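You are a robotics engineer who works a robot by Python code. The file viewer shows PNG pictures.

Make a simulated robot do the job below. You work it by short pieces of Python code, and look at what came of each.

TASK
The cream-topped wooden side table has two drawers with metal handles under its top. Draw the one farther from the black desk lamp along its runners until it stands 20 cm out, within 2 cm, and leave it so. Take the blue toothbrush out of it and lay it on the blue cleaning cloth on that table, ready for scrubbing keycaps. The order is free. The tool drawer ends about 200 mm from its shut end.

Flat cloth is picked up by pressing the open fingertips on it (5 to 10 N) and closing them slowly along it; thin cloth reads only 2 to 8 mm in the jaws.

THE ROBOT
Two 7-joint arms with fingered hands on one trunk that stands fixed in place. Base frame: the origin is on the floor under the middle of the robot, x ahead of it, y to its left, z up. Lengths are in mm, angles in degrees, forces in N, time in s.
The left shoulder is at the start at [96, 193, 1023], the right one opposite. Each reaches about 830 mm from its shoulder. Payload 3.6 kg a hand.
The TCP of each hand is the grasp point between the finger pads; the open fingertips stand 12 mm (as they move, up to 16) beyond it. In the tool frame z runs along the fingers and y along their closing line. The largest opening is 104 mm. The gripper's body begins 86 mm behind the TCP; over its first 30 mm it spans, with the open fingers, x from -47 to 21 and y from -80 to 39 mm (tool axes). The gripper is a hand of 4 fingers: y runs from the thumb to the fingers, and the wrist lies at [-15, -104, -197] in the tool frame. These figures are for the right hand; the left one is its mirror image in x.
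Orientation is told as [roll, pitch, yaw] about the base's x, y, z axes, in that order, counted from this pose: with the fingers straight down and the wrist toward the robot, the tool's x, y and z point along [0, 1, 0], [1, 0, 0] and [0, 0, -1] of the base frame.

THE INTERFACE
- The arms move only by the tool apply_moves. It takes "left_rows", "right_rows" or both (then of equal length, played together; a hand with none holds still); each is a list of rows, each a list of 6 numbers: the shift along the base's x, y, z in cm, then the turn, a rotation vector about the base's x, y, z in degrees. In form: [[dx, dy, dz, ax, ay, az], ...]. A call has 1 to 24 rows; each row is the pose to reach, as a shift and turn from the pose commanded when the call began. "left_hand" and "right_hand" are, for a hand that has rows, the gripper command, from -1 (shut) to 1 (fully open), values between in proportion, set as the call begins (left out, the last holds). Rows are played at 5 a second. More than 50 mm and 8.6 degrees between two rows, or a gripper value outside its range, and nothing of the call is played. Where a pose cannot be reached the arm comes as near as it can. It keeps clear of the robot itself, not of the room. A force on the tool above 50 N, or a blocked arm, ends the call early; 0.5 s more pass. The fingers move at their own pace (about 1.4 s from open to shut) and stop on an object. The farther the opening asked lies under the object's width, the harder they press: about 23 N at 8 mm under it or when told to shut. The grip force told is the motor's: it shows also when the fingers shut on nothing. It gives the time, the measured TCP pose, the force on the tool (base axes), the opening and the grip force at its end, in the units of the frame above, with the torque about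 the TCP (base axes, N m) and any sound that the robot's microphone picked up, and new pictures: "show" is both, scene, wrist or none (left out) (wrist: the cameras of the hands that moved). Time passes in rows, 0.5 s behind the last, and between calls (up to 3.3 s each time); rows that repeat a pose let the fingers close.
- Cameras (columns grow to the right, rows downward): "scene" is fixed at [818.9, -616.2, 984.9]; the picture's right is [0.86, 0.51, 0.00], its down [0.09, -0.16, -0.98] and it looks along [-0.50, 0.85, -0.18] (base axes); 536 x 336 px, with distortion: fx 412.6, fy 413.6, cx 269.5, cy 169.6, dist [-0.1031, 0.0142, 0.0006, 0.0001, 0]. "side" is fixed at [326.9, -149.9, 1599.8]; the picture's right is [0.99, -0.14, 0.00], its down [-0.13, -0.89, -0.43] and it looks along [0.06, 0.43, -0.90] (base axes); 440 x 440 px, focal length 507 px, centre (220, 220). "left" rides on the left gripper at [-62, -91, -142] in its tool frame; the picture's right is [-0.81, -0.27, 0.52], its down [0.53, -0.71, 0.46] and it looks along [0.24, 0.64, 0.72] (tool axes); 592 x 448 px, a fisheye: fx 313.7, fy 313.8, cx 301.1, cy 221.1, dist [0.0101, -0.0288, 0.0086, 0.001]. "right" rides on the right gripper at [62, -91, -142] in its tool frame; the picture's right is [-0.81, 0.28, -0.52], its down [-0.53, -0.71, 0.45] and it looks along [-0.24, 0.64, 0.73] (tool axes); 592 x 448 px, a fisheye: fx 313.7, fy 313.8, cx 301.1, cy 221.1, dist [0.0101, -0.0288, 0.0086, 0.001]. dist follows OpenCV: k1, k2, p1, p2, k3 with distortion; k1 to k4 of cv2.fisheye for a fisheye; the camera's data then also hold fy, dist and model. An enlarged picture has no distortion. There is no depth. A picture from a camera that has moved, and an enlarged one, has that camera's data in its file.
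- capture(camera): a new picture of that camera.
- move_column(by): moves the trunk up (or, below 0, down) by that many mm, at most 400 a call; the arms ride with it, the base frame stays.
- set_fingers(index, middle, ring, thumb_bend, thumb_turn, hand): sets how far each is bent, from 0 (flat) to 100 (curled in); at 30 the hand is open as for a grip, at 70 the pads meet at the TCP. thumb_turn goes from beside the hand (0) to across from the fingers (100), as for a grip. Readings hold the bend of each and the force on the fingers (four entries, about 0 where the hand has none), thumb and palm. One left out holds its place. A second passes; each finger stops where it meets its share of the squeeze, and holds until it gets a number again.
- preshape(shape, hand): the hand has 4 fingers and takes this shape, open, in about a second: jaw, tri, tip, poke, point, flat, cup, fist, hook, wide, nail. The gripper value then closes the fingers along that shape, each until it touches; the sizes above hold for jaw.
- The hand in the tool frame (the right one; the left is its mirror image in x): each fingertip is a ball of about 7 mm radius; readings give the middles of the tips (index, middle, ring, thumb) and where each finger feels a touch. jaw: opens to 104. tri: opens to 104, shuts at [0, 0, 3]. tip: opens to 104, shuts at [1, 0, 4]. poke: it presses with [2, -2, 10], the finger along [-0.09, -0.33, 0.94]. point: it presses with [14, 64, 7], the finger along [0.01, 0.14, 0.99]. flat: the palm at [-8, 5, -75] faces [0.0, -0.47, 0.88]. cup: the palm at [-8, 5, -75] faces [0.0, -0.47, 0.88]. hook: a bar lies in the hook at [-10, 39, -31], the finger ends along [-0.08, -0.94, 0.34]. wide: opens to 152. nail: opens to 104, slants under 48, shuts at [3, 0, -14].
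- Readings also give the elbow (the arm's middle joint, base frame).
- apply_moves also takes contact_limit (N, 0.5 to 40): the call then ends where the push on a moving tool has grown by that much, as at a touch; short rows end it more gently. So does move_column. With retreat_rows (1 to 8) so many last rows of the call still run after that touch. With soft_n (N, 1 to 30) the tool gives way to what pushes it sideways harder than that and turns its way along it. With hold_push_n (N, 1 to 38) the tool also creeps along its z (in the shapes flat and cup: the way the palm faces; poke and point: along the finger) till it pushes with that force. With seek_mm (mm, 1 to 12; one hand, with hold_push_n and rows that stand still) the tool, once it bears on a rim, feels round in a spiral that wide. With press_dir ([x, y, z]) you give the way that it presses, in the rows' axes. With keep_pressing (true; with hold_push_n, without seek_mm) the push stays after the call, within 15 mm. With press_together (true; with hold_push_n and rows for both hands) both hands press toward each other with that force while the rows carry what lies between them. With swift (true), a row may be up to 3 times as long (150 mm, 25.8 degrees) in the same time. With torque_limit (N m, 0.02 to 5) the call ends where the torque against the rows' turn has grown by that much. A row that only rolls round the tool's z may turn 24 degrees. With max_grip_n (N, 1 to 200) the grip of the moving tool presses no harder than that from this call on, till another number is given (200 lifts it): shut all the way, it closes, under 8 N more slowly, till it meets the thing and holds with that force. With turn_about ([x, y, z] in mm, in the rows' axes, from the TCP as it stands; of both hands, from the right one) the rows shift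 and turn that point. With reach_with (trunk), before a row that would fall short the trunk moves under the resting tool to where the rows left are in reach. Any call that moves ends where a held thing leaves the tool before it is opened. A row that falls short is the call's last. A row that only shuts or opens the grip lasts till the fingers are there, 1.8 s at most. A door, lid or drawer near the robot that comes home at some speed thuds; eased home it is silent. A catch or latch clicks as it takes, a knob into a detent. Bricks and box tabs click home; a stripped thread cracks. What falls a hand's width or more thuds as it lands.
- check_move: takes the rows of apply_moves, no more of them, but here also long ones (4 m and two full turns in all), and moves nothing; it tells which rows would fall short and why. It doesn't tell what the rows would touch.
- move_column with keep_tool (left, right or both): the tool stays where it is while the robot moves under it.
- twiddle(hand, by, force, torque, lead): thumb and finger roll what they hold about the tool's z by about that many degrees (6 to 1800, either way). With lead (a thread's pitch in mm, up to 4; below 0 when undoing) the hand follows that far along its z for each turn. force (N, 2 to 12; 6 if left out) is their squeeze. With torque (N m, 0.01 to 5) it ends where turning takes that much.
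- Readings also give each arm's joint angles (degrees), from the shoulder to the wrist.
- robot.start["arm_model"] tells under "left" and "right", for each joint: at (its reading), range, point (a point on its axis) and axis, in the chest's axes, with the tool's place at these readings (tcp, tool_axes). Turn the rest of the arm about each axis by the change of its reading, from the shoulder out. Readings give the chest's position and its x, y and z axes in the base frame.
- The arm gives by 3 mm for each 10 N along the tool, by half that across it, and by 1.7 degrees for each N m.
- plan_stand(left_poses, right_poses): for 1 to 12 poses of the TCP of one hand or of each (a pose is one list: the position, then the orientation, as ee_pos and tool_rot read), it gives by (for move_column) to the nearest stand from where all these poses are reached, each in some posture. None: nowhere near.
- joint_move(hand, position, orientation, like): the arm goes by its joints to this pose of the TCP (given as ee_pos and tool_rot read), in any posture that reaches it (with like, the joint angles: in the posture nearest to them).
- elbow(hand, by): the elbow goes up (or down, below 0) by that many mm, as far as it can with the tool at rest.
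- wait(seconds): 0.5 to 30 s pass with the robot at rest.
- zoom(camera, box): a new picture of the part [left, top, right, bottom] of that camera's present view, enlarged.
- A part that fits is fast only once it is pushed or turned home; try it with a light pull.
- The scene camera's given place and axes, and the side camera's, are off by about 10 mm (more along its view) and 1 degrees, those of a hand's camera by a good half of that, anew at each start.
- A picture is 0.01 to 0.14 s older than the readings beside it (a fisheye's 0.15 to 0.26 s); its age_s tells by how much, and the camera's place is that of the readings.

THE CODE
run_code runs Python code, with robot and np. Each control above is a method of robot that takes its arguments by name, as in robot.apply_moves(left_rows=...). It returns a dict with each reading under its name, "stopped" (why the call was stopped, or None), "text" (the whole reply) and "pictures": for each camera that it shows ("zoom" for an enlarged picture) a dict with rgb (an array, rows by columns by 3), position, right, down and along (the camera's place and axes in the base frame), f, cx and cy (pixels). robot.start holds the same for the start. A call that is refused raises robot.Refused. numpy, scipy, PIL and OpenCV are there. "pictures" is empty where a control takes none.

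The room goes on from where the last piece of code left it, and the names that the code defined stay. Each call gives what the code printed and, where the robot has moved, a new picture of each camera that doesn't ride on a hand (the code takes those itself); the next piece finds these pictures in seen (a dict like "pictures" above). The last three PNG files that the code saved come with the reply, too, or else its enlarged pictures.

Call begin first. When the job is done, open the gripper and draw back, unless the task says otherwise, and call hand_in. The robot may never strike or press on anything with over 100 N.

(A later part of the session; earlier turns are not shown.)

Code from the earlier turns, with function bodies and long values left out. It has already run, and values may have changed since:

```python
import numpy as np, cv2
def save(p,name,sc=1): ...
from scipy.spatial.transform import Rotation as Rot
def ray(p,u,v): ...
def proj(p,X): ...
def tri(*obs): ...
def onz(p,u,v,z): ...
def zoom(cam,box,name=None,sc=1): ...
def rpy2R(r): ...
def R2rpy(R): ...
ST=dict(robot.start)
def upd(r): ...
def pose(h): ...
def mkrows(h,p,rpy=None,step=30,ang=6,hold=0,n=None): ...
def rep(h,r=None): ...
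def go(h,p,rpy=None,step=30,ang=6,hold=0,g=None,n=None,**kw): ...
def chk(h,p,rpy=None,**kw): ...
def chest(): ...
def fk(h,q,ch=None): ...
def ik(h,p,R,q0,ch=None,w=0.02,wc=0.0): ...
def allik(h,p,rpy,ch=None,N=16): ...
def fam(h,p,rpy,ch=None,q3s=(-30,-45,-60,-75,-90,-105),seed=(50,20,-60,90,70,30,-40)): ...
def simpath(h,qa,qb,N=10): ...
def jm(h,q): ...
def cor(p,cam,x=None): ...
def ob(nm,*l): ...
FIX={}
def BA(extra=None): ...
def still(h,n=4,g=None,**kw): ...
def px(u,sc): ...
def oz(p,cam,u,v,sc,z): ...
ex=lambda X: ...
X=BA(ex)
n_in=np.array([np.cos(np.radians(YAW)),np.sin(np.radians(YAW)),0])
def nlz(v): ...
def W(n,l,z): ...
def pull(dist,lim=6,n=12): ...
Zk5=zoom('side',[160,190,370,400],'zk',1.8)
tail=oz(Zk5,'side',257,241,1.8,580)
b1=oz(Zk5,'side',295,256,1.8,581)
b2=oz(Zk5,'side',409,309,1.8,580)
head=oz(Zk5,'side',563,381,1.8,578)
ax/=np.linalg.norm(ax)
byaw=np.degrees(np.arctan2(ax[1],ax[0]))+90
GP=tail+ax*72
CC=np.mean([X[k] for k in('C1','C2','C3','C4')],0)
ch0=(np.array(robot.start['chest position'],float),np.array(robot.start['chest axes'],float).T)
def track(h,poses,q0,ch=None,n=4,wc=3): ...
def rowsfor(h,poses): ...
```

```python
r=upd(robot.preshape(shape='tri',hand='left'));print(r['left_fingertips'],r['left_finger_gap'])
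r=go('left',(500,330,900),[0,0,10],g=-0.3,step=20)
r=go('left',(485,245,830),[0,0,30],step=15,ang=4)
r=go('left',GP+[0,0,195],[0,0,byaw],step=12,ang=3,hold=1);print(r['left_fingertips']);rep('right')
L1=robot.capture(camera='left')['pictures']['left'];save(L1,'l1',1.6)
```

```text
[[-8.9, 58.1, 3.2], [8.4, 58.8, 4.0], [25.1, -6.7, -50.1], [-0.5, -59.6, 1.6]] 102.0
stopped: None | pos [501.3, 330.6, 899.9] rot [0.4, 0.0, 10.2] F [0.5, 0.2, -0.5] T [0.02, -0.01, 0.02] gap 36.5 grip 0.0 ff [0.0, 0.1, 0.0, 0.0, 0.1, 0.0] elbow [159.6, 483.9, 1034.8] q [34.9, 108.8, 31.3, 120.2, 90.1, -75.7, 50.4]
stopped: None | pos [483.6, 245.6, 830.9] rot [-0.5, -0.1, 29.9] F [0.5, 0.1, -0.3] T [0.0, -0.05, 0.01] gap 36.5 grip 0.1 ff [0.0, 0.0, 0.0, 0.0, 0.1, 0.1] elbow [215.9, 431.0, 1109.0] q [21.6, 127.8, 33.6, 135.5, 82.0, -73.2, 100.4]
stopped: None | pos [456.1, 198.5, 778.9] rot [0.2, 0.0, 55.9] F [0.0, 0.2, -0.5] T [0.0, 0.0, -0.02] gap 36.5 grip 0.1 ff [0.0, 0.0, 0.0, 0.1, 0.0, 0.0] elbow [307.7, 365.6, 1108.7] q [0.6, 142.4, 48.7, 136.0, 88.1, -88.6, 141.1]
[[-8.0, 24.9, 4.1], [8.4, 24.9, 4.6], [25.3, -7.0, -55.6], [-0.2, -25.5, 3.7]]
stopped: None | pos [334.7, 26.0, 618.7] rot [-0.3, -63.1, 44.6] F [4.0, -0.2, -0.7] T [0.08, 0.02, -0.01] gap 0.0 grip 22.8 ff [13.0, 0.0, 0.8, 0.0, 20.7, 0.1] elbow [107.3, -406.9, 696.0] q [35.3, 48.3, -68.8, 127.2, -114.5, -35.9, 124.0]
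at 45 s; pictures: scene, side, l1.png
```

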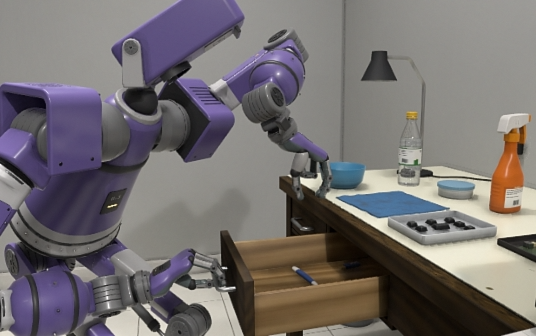

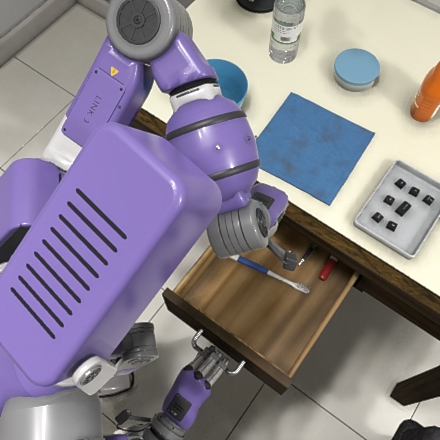

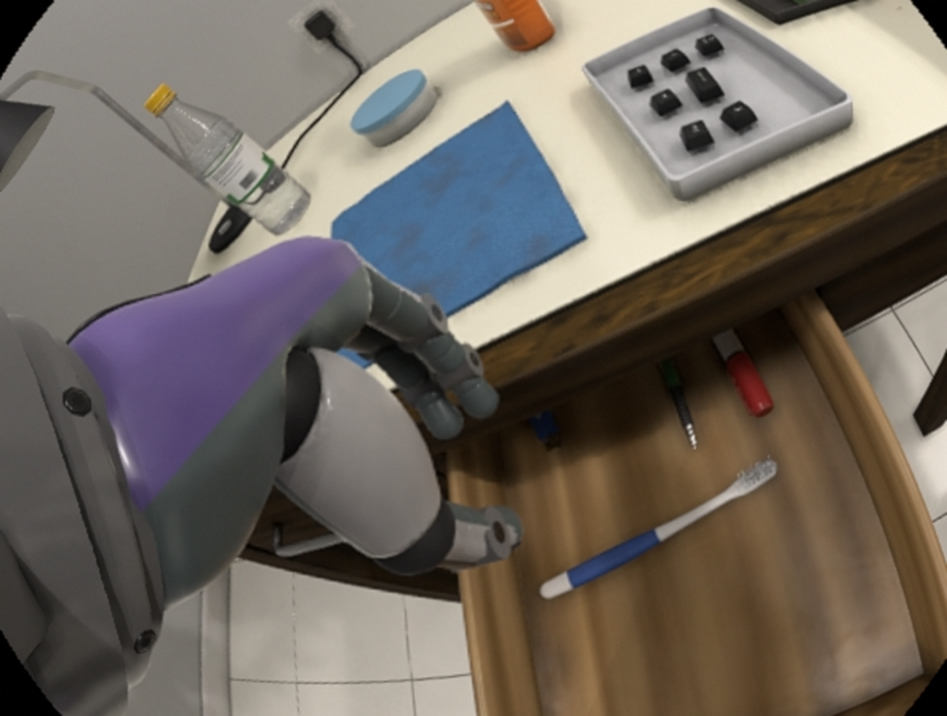

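```python
Zl1=zoom('left',[320,230,510,420],'zl1',1.5)
r=go('left',GP+[0,0,150]-n_in*12,[0,0,byaw],step=15,contact_limit=5)
r=go('left',GP+[0,0,50]-n_in*12,[0,0,byaw],step=15,hold=1,contact_limit=5)
L2=robot.capture(camera='left')['pictures']['left']
PL2=pose('left');FT2=ST['left_fingertips']
Zl2=zoom('left',[250,180,500,430],'zl2',1.5)
Zs3=zoom('scene',[260,215,370,305],'zs3',1.8)
```

```text
stopped: None | pos [448.5, 189.0, 736.4] rot [-0.1, 0.2, 55.7] F [-0.3, -0.2, 0.3] T [-0.01, 0.02, 0.05] gap 36.5 grip 0.0 ff [0.0, 0.1, 0.1, 0.0, 0.0, 0.1] elbow [337.9, 368.7, 1068.2] q [-10.5, 142.1, 52.6, 138.3, 81.0, -92.1, 148.5]
stopped: None | pos [448.8, 191.3, 635.2] rot [0.0, -0.2, 55.5] F [-1.0, 0.0, -0.3] T [-0.01, 0.0, -0.01] gap 36.5 grip 0.1 ff [0.0, 0.0, 0.0, 0.0, 0.1, 0.0] elbow [377.4, 370.5, 963.4] q [-36.1, 140.9, 54.8, 134.9, 59.7, -97.4, 154.2]
at 52 s; pictures: scene, side, zl1.png, zl2.png, zs3.png
```

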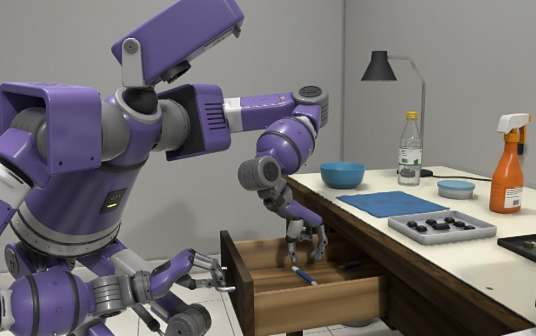

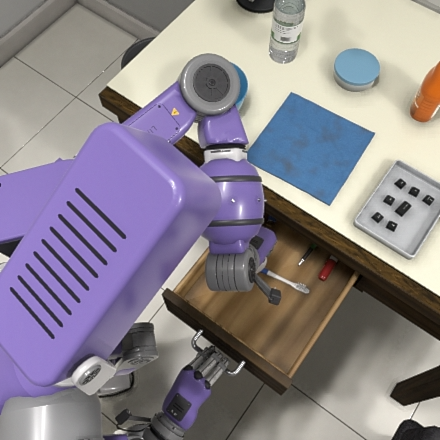

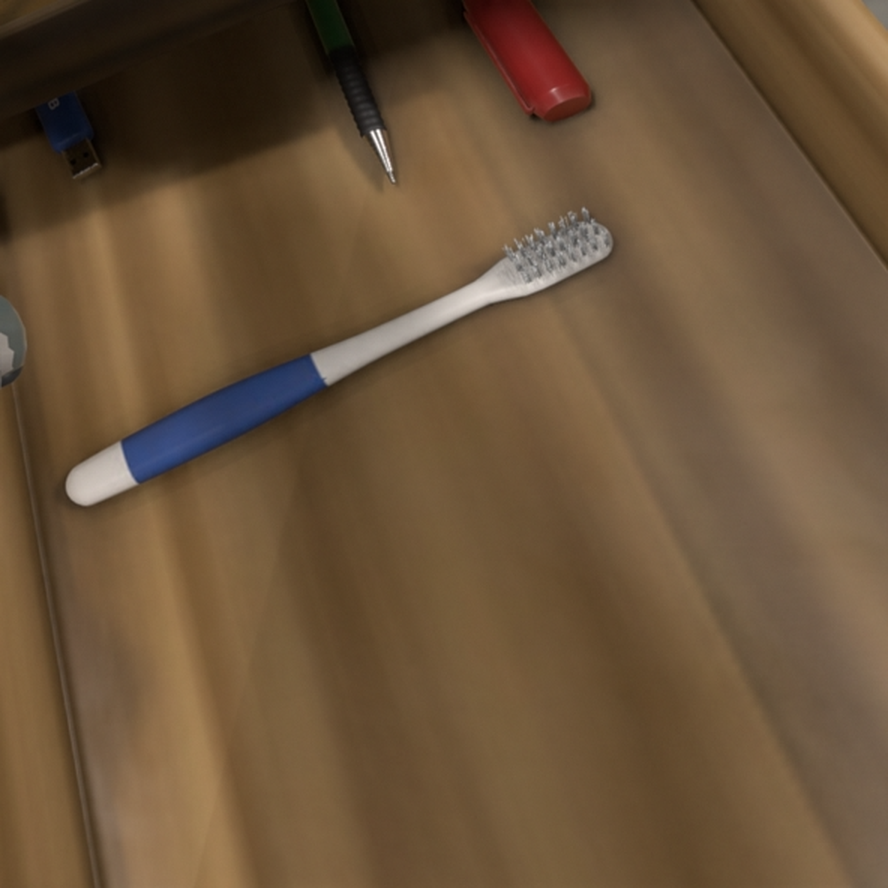

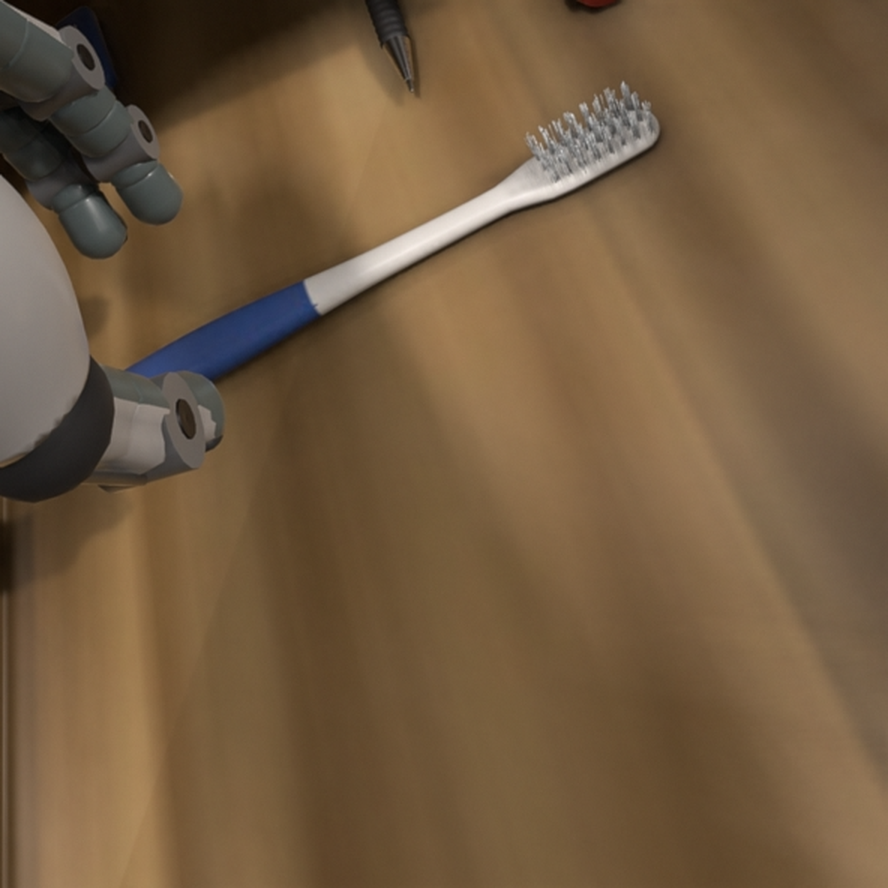

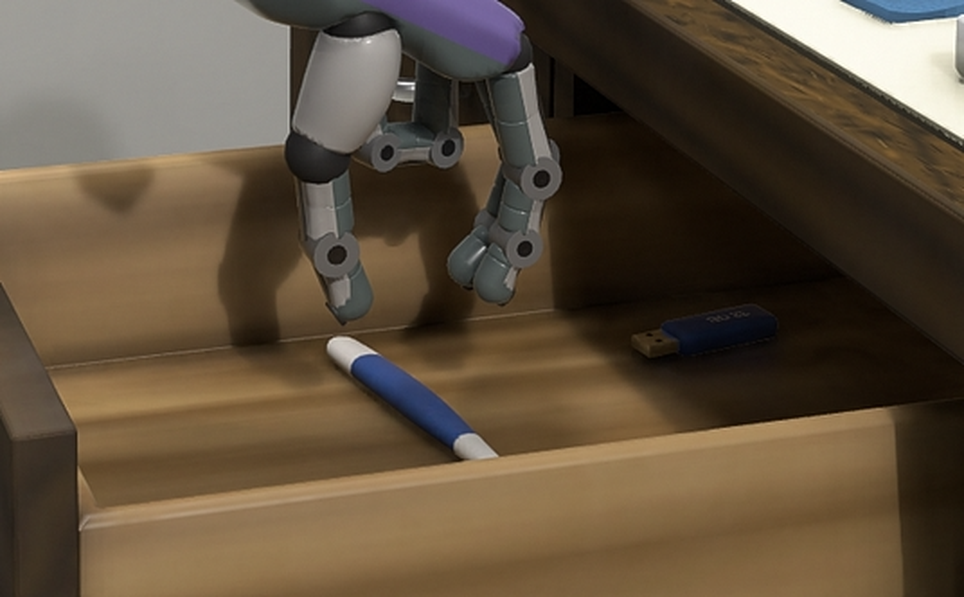

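```python
for nm,i,l in [('li',0,[(Zl2,'left',156,198,1.5,4),(Zs3,'scene',494,285,1.8,3)]),('lm',1,[(Zl2,'left',100,232,1.5,4),(Zs3,'scene',465,268,1.8,3)]),('lt',3,[(Zs3,'scene',353,301,1.8,3)])]:
    FIX[nm]=PL2[0]+PL2[1]@np.array(FT2[i]);ob(nm,*l)
ob('T_tail',(Zk5,'side',257,241,1.8,2),(Zl1,'left',67,492,1.5,3),(Zs3,'scene',331,341,1.8,4))
ob('T_b1',(Zk5,'side',295,256,1.8,2),(Zl1,'left',129,462,1.5,3),(Zs3,'scene',364,364,1.8,3))
ob('T_b2',(Zk5,'side',409,309,1.8,2),(Zl1,'left',319,369,1.5,3),(Zl2,'left',312,298,1.5,3),(Zs3,'scene',466,444,1.8,3))
ob('T_head',(Zk5,'side',563,382,1.8,3),(Zl1,'left',610,237,1.5,4),(Zl2,'left',657,123,1.5,4))
ob('pen',(Zk5,'side',521,285,1.8,2),(Zl1,'left',394,183,1.5,2),(Zl2,'left',413,92,1.5,2))
ob('C1',(L1,'left',508,101,1.6,1.5));ob('C2',(L1,'left',586,237,1.6,1.5));ob('cap',(L1,'left',160,98,1.6,2))
X=BA(ex)
for k,v in X.items():
    if k[0] in 'TpC': print(k,v,nlz(v))
ax=X['T_head']-X['T_tail'];ax[2]=0;ax/=np.linalg.norm(ax);byaw=np.degrees(np.arctan2(ax[1],ax[0]))+90;print(byaw)
GP=X['T_b2']-ax*24;print(GP,nlz(GP),(GP-X['T_tail'])@ax)
```

```text
scene [2.8, -4.74, 9.45, 0.37, 0.51, -0.09]
side [-5.8, -4.1, -5.97, -0.8, 0.06, 0.51]
left [-1.35, -4.18, -4.92, 0.82, 0.34, -0.29]
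right [2.88, 3.53, -9.71, -0.05, -0.29, -0.58]
rms 0.7982873522101968 [('HL', 'left', [-4.3, 1.0]), ('Btail', 'left', [3.1, 0.1]), ('Bb1', 'left', [2.2, 0.3])]
C1 [722.8 395.4 734.7] [ 790.6 -231.5  734.7]
C2 [591.4 245.9 734.7] [ 592.1 -244.3  734.7]
C3 [447.1 375.3 734.5] [581.5 -50.8 734.5]
C4 [577.6 521.4 734.9] [777.1 -39.7 734.9]
T_b1 [414.3 221.  583.4] [ 449.2 -136.7  583.4]
T_b2 [472.5 181.9 582.8] [ 462.7 -205.5  582.8]
T_head [549.2 126.7 580.1] [ 477.9 -298.7  580.1]
T_tail [394.3 234.5 582.9] [ 444.6 -113.   582.9]
pen [537.7 185.2 584.2] [ 511.2 -249.3  584.2]
55.18268706282563
[452.8 195.6 582.8] [ 458.5 -181.9  582.8] 70.22988317431471
at 52 s; pictures: none, as the robot has not moved
```

```python
r=go('left',[GP[0],GP[1],605],[0,0,byaw],step=10,hold=1,contact_limit=4)
r=go('left',[GP[0],GP[1],582],[0,0,byaw],step=2,contact_limit=2.5)
print(r.get('left_touch'),r['left_fingertips'])
Zl3=zoom('left',[250,190,420,360],'zl3',1.5)
Zs3=zoom('scene',[275,240,345,295],'zs3',1.6)
```

```text
stopped: None | pos [453.5, 195.8, 603.5] rot [0.1, -0.2, 55.5] F [0.9, 0.2, 0.1] T [0.01, 0.03, -0.02] gap 36.5 grip 0.1 ff [0.0, 0.0, 0.1, 0.1, 0.0, 0.1] elbow [376.7, 373.2, 934.6] q [-42.3, 140.0, 55.1, 132.0, 53.9, -97.2, 153.3]
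stopped: stopped in row 10 (left hand): the force on the tool changed by as much as was asked; the commanded pose now lies on the row's line, as far along as the tool got | pos [453.4, 194.8, 587.8] rot [0.0, 0.1, 55.1] F [-0.4, -0.5, 1.3] T [-0.01, -0.01, 0.0] gap 36.1 grip 0.0 ff [1.2, 0.0, 0.0, 0.1, 0.0, 0.0] elbow [374.5, 374.6, 921.3] q [-45.4, 140.3, 55.0, 130.3, 51.2, -96.4, 153.2]
[[-13.1, 25.9, 12.1], None, None, None] [[-8.0, 24.9, 4.1], [8.4, 24.9, 4.6], [25.3, -7.0, -55.6], [-0.2, -25.5, 3.7]]
at 56 s; pictures: scene, side, zl3.png, zs3.png
```

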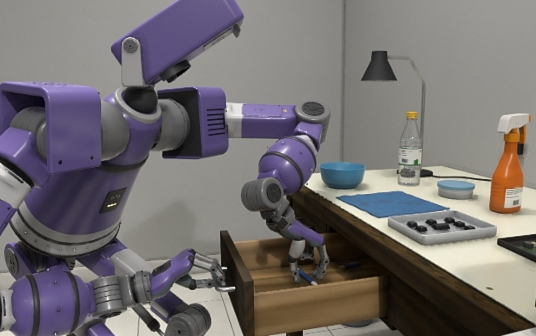

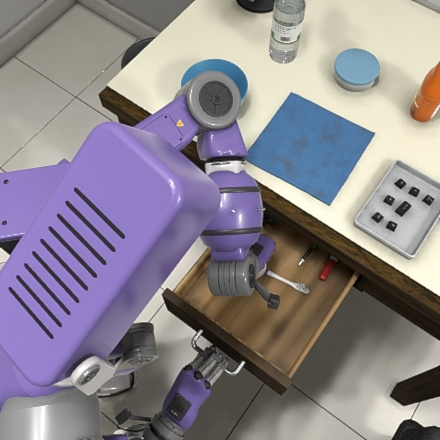

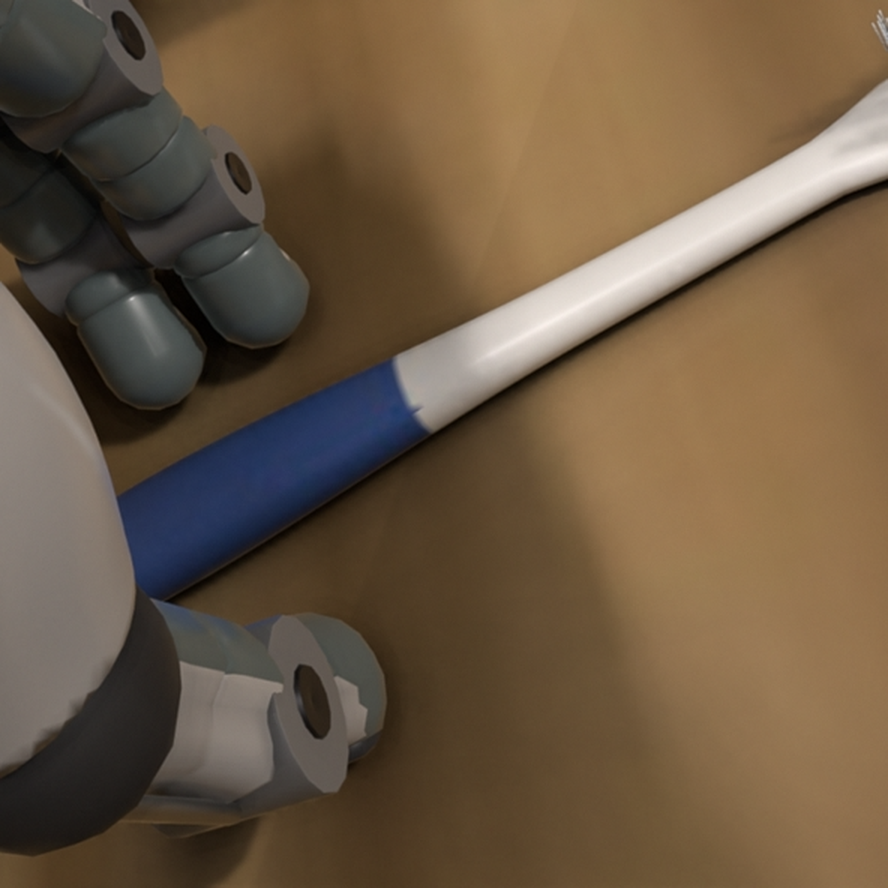

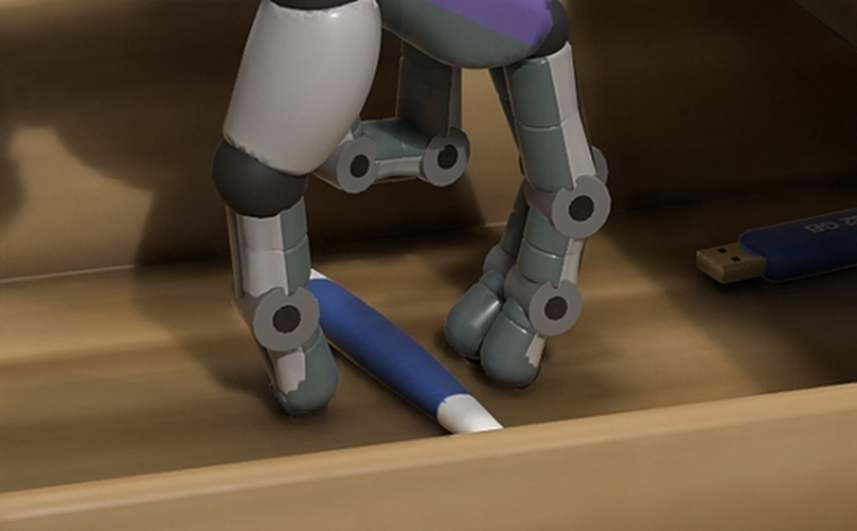

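```python
r=still('left',8,g=-1,max_grip_n=7,hold_push_n=2)
Zs3=zoom('scene',[275,240,345,295],'zs3',1.6)
p=pose('left')[0]
r=go('left',p+[0,0,15],None,step=4,hold=2);print(r['left_fingertips'],r.get('left_touch'))
Zl4=zoom('left',[230,150,500,420],'zl3',1.5)
Zs4=zoom('scene',[275,235,355,295],'zs4',1.6)
```

```text
stopped: None | pos [453.1, 194.2, 589.4] rot [0.0, 0.2, 55.1] F [-0.4, -0.2, 0.6] T [-0.03, -0.01, 0.01] gap 4.6 grip 7.5 ff [4.4, 2.8, 0.0, 0.0, 6.7, 0.0] elbow [374.5, 374.6, 921.3] q [-45.3, 140.2, 55.1, 130.5, 51.4, -96.4, 153.2]
tips [[-9.4, 8.0, 4.9], [9.1, 9.2, 4.2], [26.7, -4.2, -65.8], [-0.3, -14.1, 2.6]] touch [[-9.0, 2.8, 6.0], [9.4, 3.7, 5.4], None, [0.3, -8.8, 5.9]]
stopped: None | pos [453.0, 196.0, 604.2] rot [0.0, 0.2, 55.1] F [0.2, 0.4, 0.0] T [0.01, 0.01, 0.01] gap 3.4 grip 7.7 ff [3.8, 3.0, 0.0, 0.0, 6.4, 0.0] elbow [376.3, 374.4, 931.0] q [-43.3, 139.5, 56.0, 131.8, 53.4, -97.3, 152.5]
[[-9.4, 8.0, 4.9], [9.1, 9.2, 4.2], [26.7, -4.2, -65.8], [-0.3, -14.1, 2.6]] [[-9.3, 3.5, 6.1], [8.9, 4.0, 5.6], None, [0.3, -8.7, 5.7]]
at 61 s; pictures: scene, side, zs3.png, zl3.png, zs4.png
```

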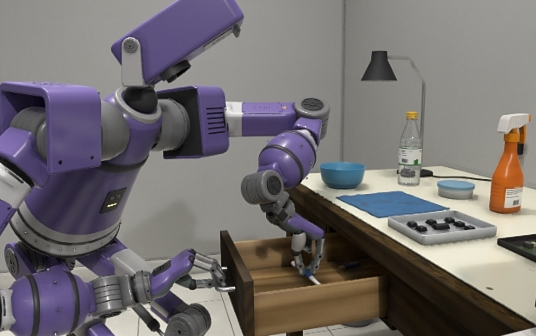

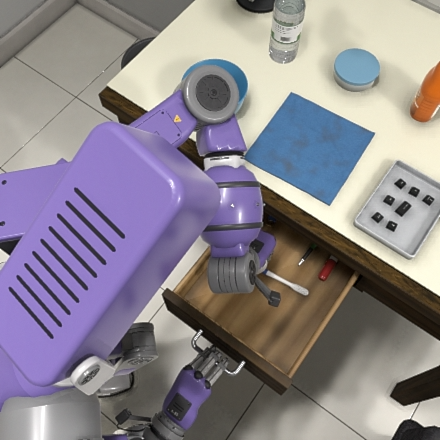

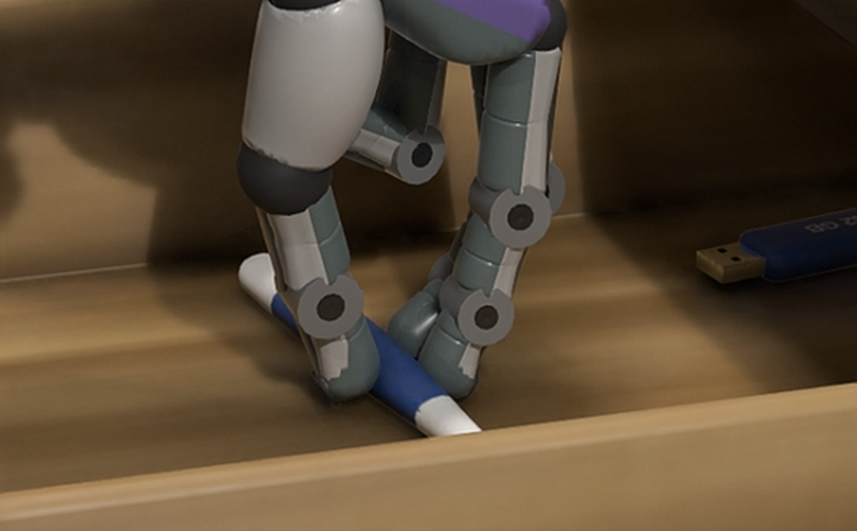

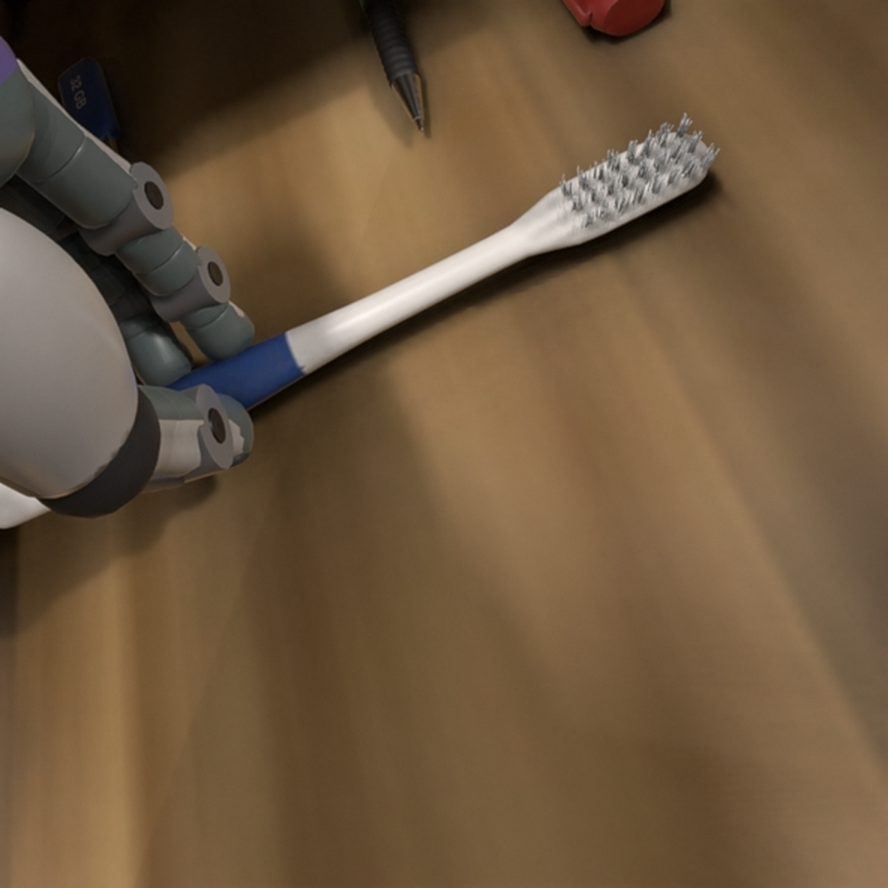

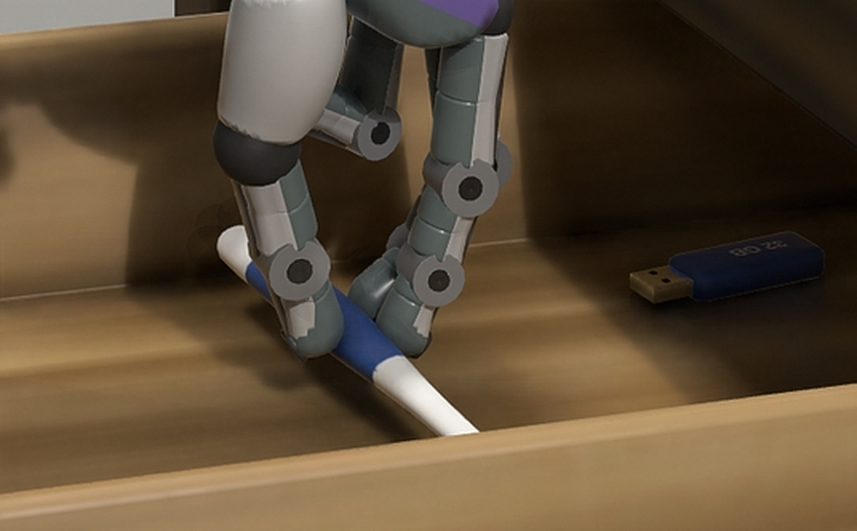

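```python
r=upd(robot.wait(seconds=2));rep('left',r);print(r['left_fingertips'],r.get('left_touch'))
Zl5=zoom('left',[230,150,500,420])
print('diff',np.abs(Zl5['rgb'].astype(float)-Zl4['rgb']).mean())
p=pose('left')[0]
r=go('left',p+[0,0,30]-n_in*8,None,step=6,hold=1,contact_limit=5);print(r['left_fingertips'],r.get('left_touch'))
Zl6=zoom('left',[230,150,500,420])
save(np.hstack([Zl4['rgb'][:400],Zl5['rgb'][:400],Zl6['rgb'][:400]]),'cmp')
```

```text
stopped: None | pos [453.0, 195.9, 604.0] rot [0.0, 0.2, 55.1] F [-0.5, -0.5, 0.3] T [0.03, 0.03, 0.03] gap 3.4 grip 7.1 ff [4.0, 2.9, 0.0, 0.1, 6.6, 0.0] elbow [376.3, 374.4, 931.0] q [-43.4, 139.5, 56.0, 131.8, 53.4, -97.3, 152.5]
[[-9.4, 8.0, 4.9], [9.1, 9.2, 4.2], [26.7, -4.2, -65.8], [-0.3, -14.1, 2.6]] [[-9.2, 2.6, 5.3], [8.5, 3.7, 5.5], None, [-0.2, -9.0, 6.6]]
diff 2.7077873904309717
stopped: stopped in row 3 (left hand): the held thing left the tool; the commanded pose is now the measured one | pos [453.2, 193.2, 607.2] rot [0.0, 0.2, 55.1] F [-0.9, 0.6, 0.2] T [-0.01, 0.03, 0.01] gap 0.0 grip 5.2 ff [0.1, 0.0, 0.0, 0.0, 0.0, 0.1] elbow [376.8, 377.1, 933.7] q [-42.8, 139.5, 56.3, 132.3, 54.0, -97.6, 152.5]
[[-8.3, 3.0, 4.5], [9.3, 3.5, 3.9], [25.6, -6.9, -54.9], [-0.2, -7.7, 3.3]] None
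at 64 s; pictures: scene, side, cmp.png
```

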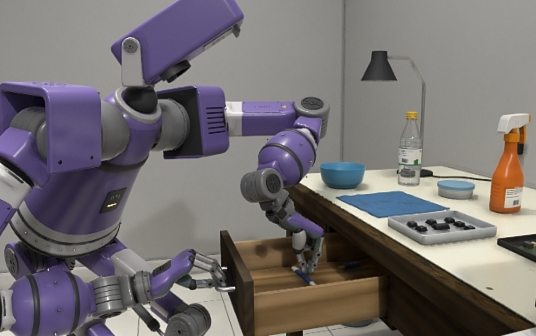

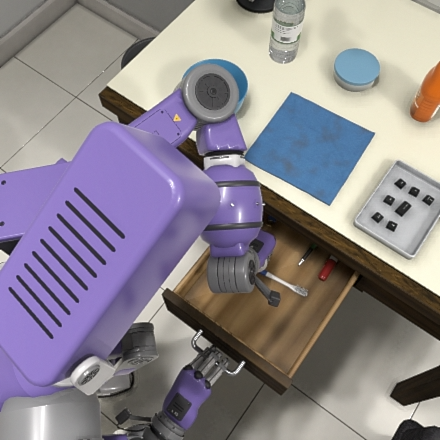

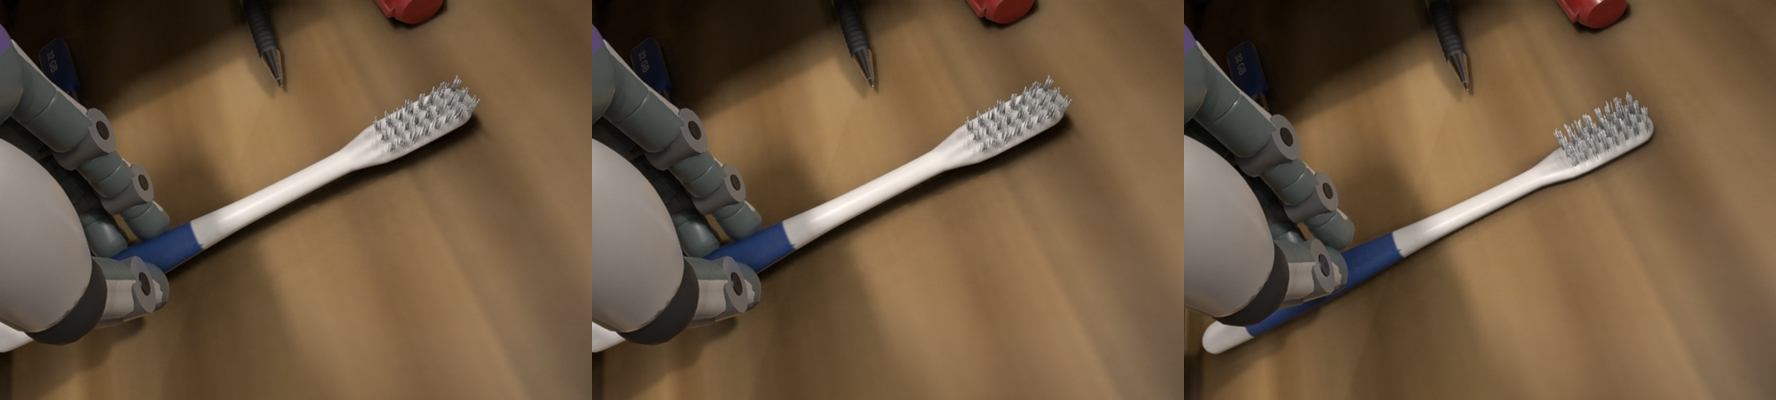

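```python
r=go('left',[GP[0],GP[1],628]-n_in*10,[0,0,byaw],step=8,hold=1)
r=upd(robot.preshape(shape='nail',hand='left'));rep('left',r);print(r['left_fingertips'])
r=still('left',6,g=-0.45)
Zl7=zoom('left',[230,150,500,420],'zl3',1.5)
Zs5=zoom('scene',[270,225,360,295],'zs4',1.6)
```

```text
stopped: None | pos [444.3, 189.1, 628.1] rot [0.0, 0.2, 55.1] F [0.7, 0.6, 0.8] T [0.0, -0.01, -0.03] gap 0.0 grip 7.1 ff [0.0, 0.0, 0.0, 0.1, 0.1, 0.0] elbow [376.4, 374.4, 946.0] q [-40.4, 139.6, 58.1, 135.1, 57.5, -99.8, 153.3]
stopped: None | pos [444.3, 189.1, 628.1] rot [0.0, 0.2, 55.1] F [-0.9, -0.5, 0.4] T [-0.03, 0.01, -0.02] gap 97.0 grip 0.0 ff [0.0, 0.0, 0.0, 0.0, 0.0, 0.0] elbow [376.4, 374.4, 946.0] q [-40.4, 139.6, 58.1, 135.1, 57.6, -99.8, 153.3]
[[-0.6, 57.1, 3.2], [9.4, -5.1, -46.4], [25.3, -6.5, -56.1], [-0.5, -54.8, 3.3]]
stopped: None | pos [444.3, 189.1, 628.1] rot [0.0, 0.2, 55.1] F [0.4, -0.6, 0.6] T [-0.01, 0.01, -0.01] gap 27.3 grip 0.2 ff [0.0, 0.0, 0.0, 0.1, 0.1, 0.1] elbow [376.4, 374.4, 946.0] q [-40.4, 139.6, 58.1, 135.1, 57.5, -99.8, 153.3]
tips [[-2.3, 21.1, -13.1], [9.3, -3.9, -46.4], [24.5, -6.9, -54.1], [-2.3, -21.7, -15.2]] touch None
at 69 s; pictures: scene, side, zl3.png, zs4.png
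```

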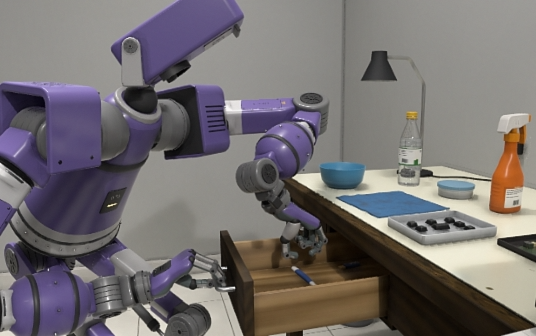

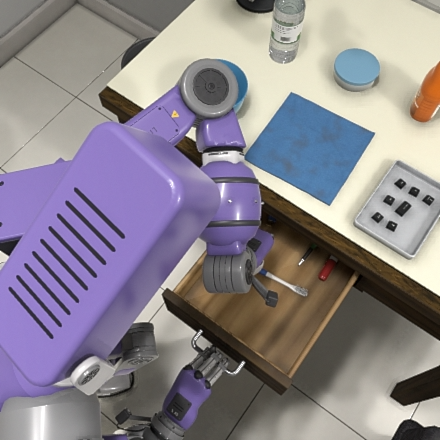

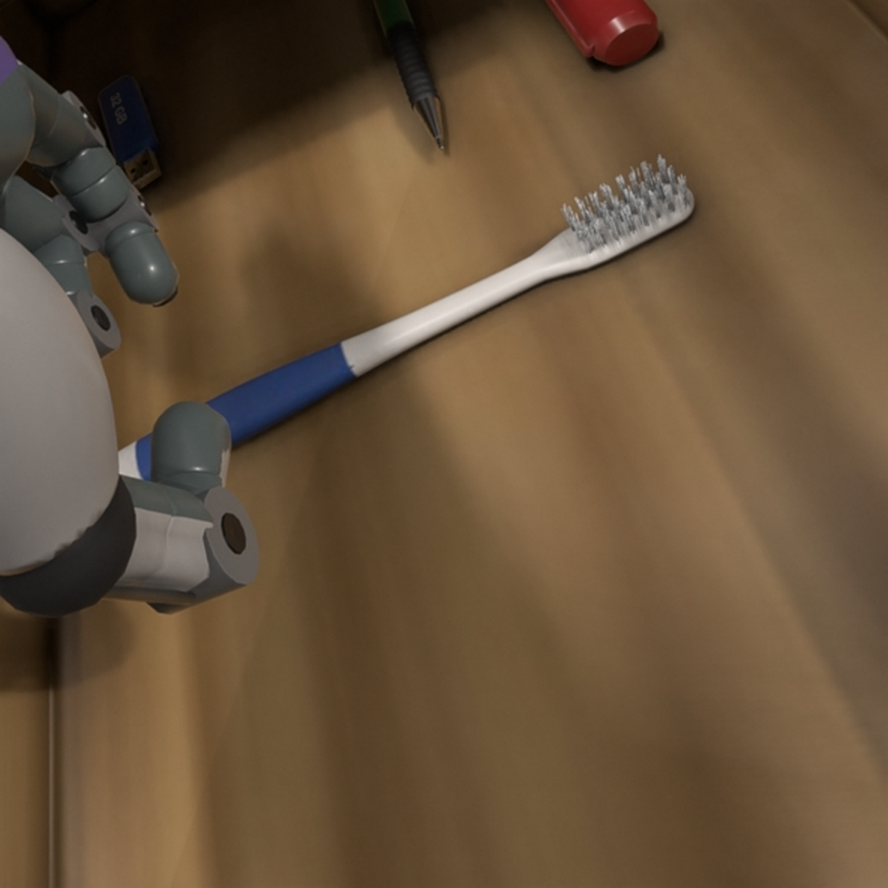

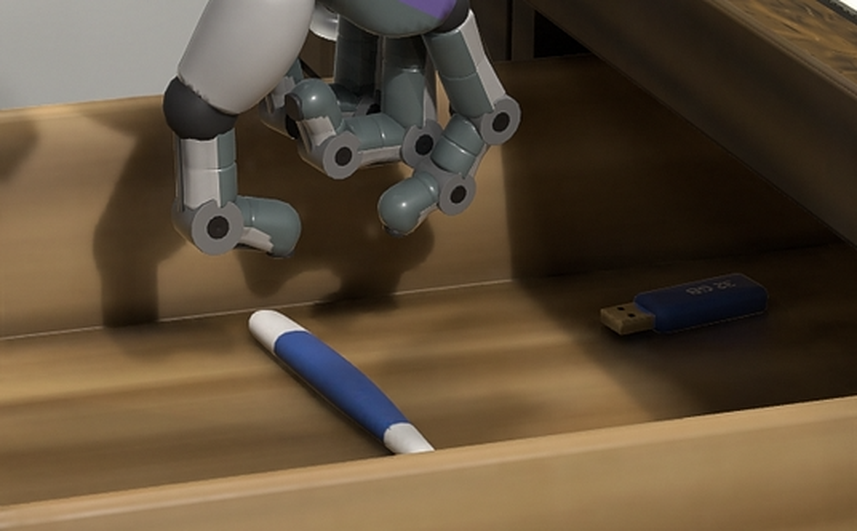

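```python
def tr(*l):
    return tri(*[(cor(p,cm),px(u,sc),px(v,sc)) for p,cm,u,v,sc in l])
b2,e=tr((Zl7,'left',349,358,1.5),(Zs5,'scene',398,434,1.6));print('b2',b2,e)
hd=oz(Zl7,'left',692,195,1.5,X['T_head'][2]);tl=oz(Zs5,'scene',255,316,1.6,X['T_tail'][2]);b1=oz(Zl7,'left',140,462,1.5,583)
print(hd,tl,b1)
ax=hd-b1;ax[2]=0;ax/=np.linalg.norm(ax);byaw=np.degrees(np.arctan2(ax[1],ax[0]))+90;print(byaw)
# lifted state
b2l,e=tr((Zl4,'left',295,352,1.5),(Zs4,'scene',388,366,1.6));print('b2 lifted',b2l,e)
def onsphere(p,cam,u,v,sc,c0,R_):
    o,d=ray(cor(p,cam),px(u,sc),px(v,sc));b=d@(o-c0);D=b*b-((o-c0)@(o-c0)-R_*R_);return [o+d*(-b+s_*np.sqrt(max(D,0))) for s_ in(-1,1)]
print('tail lifted',onsphere(Zs4,'scene',224,232,1.6,b2l,94.3))
print('head lifted',onsphere(Zl4,'left',708,160,1.5,b2l,94.5))
```

```text
b2 [469.9 179.7 582.8] [0.6 0.6]
[545.  120.8 580.1] [394.  233.9 582.9] [413.5 224.6 583. ]
51.7147730192846
b2 lifted [468.9 177.6 597.7] [0.6 0.6]
tail lifted [array([457.7, 105.2, 657. ]), array([393. , 233.6, 597.3])]
head lifted [array([517. , 108.5, 640.6]), array([542.7, 118.6, 594. ])]
at 69 s; pictures: none, as the robot has not moved
```

```python
GP=b2-ax*19
RL=rpy2R([0,0,byaw]);T=GP-RL@np.array([-2.3,-0.3,0]);print(T,nlz(T))
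r=go('left',[T[0],T[1],592],[0,0,byaw],step=9,hold=1,contact_limit=4)
Zs5=zoom('scene',[275,240,345,295],'zs4',1.6)
r=go('left',[T[0],T[1],564],[0,0,byaw],step=2,contact_limit=2.5)
print(r.get('left_touch'),r['left_fingertips'])
Zl8=zoom('left',[240,200,410,370],'zl3',1.5)
Zs6=zoom('scene',[275,240,345,295],'zs6',1.6)
```

```text
[453.4 193.1 582.8] [ 457.1 -184.   582.8]
stopped: None | pos [453.7, 194.0, 591.8] rot [0.1, 0.0, 52.0] F [-0.2, -0.2, 0.3] T [0.02, 0.01, 0.01] gap 27.3 grip 0.1 ff [0.1, 0.0, 0.0, 0.1, 0.0, 0.0] elbow [376.1, 371.2, 929.6] q [-43.9, 140.2, 53.8, 131.5, 50.1, -95.5, 151.3]
stopped: stopped in row 14 (left hand): the force on the tool changed by as much as was asked; the commanded pose now lies on the row's line, as far along as the tool got | pos [454.1, 191.7, 569.2] rot [0.0, 0.1, 51.6] F [-1.4, -0.9, 0.9] T [-0.04, 0.02, 0.02] gap 28.7 grip 0.0 ff [0.5, 0.0, 0.1, 0.1, 0.5, 0.0] elbow [379.6, 369.2, 915.8] q [-46.8, 141.6, 52.1, 129.2, 46.8, -93.9, 152.4]
[[-6.0, 18.1, -7.0], None, None, [-2.4, -22.1, -7.1]] [[-1.7, 21.1, -14.2], [9.3, -3.9, -46.4], [24.5, -6.9, -54.1], [-2.3, -21.7, -15.2]]
at 74 s; pictures: scene, side, zs4.png, zl3.png, zs6.png
```

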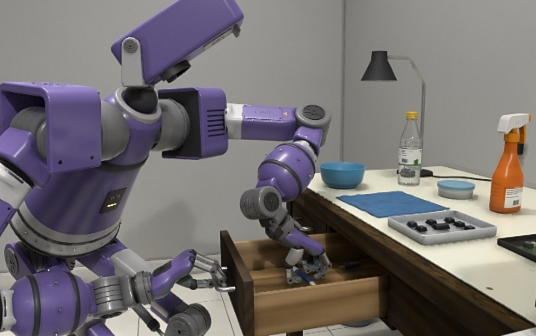

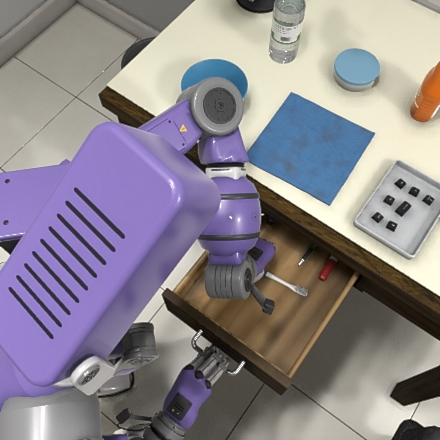

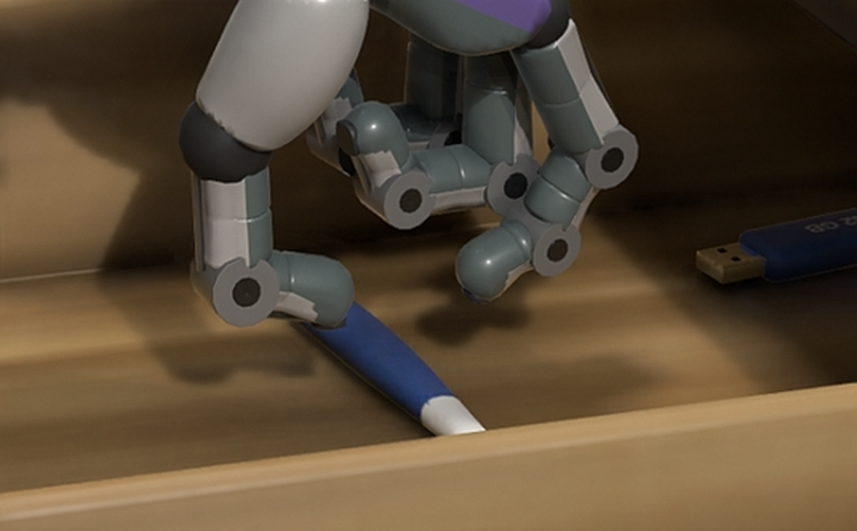

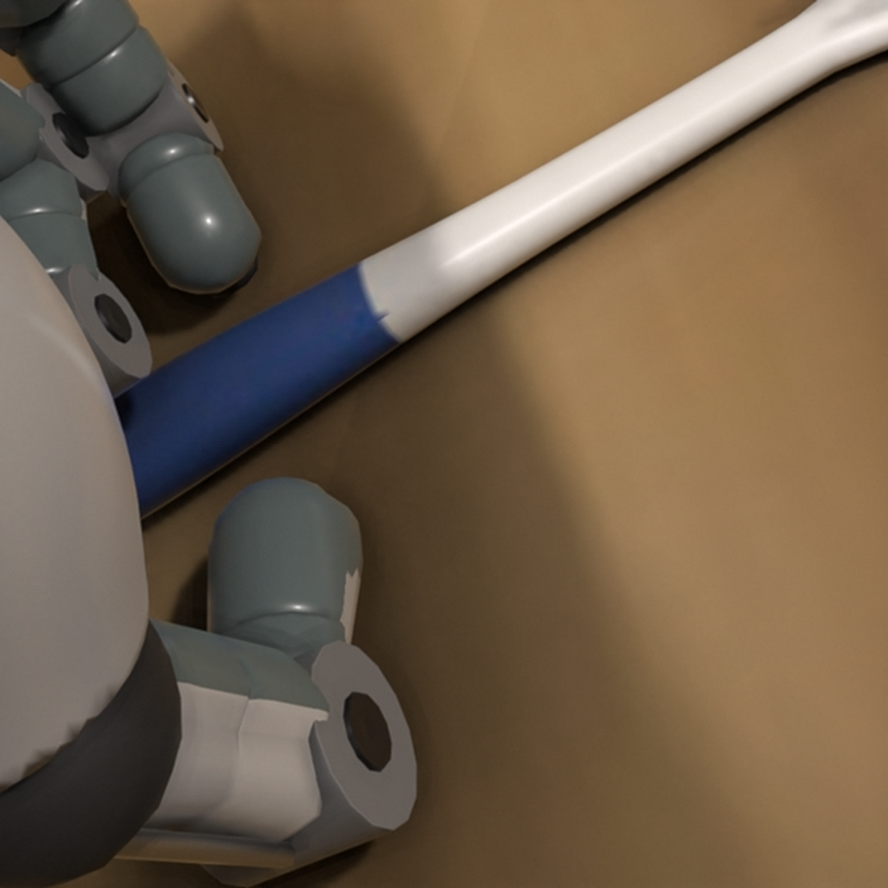

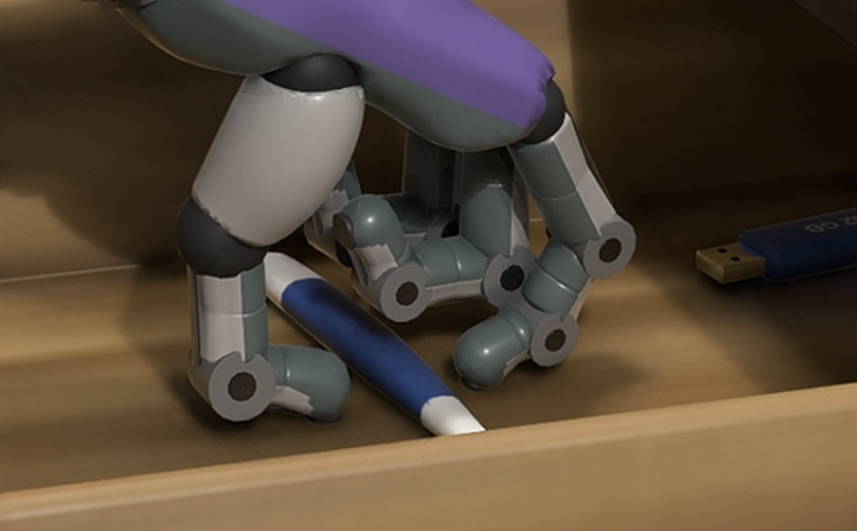

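```python
r=still('left',3,hold_push_n=3)
r=still('left',8,g=-1,max_grip_n=5,hold_push_n=3)
Zs6=zoom('scene',[275,240,345,295],'zs6',1.6)
p=pose('left')[0]
r=go('left',p+[0,0,12],None,step=6,hold=2);print(r['left_fingertips'],r.get('left_touch'))
Zl9=zoom('left',[230,150,500,420],'zl3',1.5)
Zs7=zoom('scene',[275,240,345,295],'zs7',1.6)
```

```text
stopped: None | pos [454.3, 192.0, 568.7] rot [0.0, -0.1, 51.6] F [-1.5, 1.3, 4.5] T [0.05, -0.08, 0.0] gap 29.6 grip 0.1 ff [5.0, 0.0, 0.0, 0.0, 0.0, 0.0] elbow [379.6, 369.2, 915.8] q [-46.9, 141.6, 52.0, 129.1, 46.6, -93.9, 152.6]
tips [[-2.5, 21.5, -14.4], [9.3, -3.9, -46.4], [24.5, -6.9, -54.1], [-1.6, -22.2, -16.1]] touch [[-6.4, 16.6, -7.6], None, None, None]
stopped: None | pos [454.0, 191.6, 569.2] rot [0.0, 0.0, 51.6] F [-0.4, 0.3, 2.6] T [0.0, -0.03, -0.03] gap 8.3 grip 4.3 ff [7.7, 0.0, 0.0, 0.1, 5.7, 0.1] elbow [379.6, 369.2, 915.8] q [-46.8, 141.6, 52.0, 129.2, 46.8, -93.9, 152.5]
tips [[-2.9, 10.3, -14.1], [8.8, -3.7, -55.0], [24.7, -7.4, -62.8], [-3.7, -14.1, -14.9]] touch [[-4.6, 7.5, -11.4], None, None, [-1.4, -7.7, -13.2]]
stopped: None | pos [453.1, 192.5, 579.9] rot [0.0, -0.1, 51.5] F [-0.1, 0.5, -0.5] T [-0.04, -0.02, 0.0] gap 7.5 grip 4.8 ff [4.8, 0.1, 0.1, 0.0, 4.6, 0.0] elbow [377.8, 371.6, 918.5] q [-45.3, 141.0, 52.7, 130.5, 48.3, -94.5, 152.0]
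[[-4.3, 9.5, -14.3], [9.3, -3.2, -56.8], [25.9, -5.0, -63.6], [-3.8, -13.0, -14.8]] [[-2.0, 4.8, -11.4], None, None, [-1.9, -8.1, -10.4]]
at 78 s; pictures: scene, side, zs6.png, zl3.png, zs7.png
```

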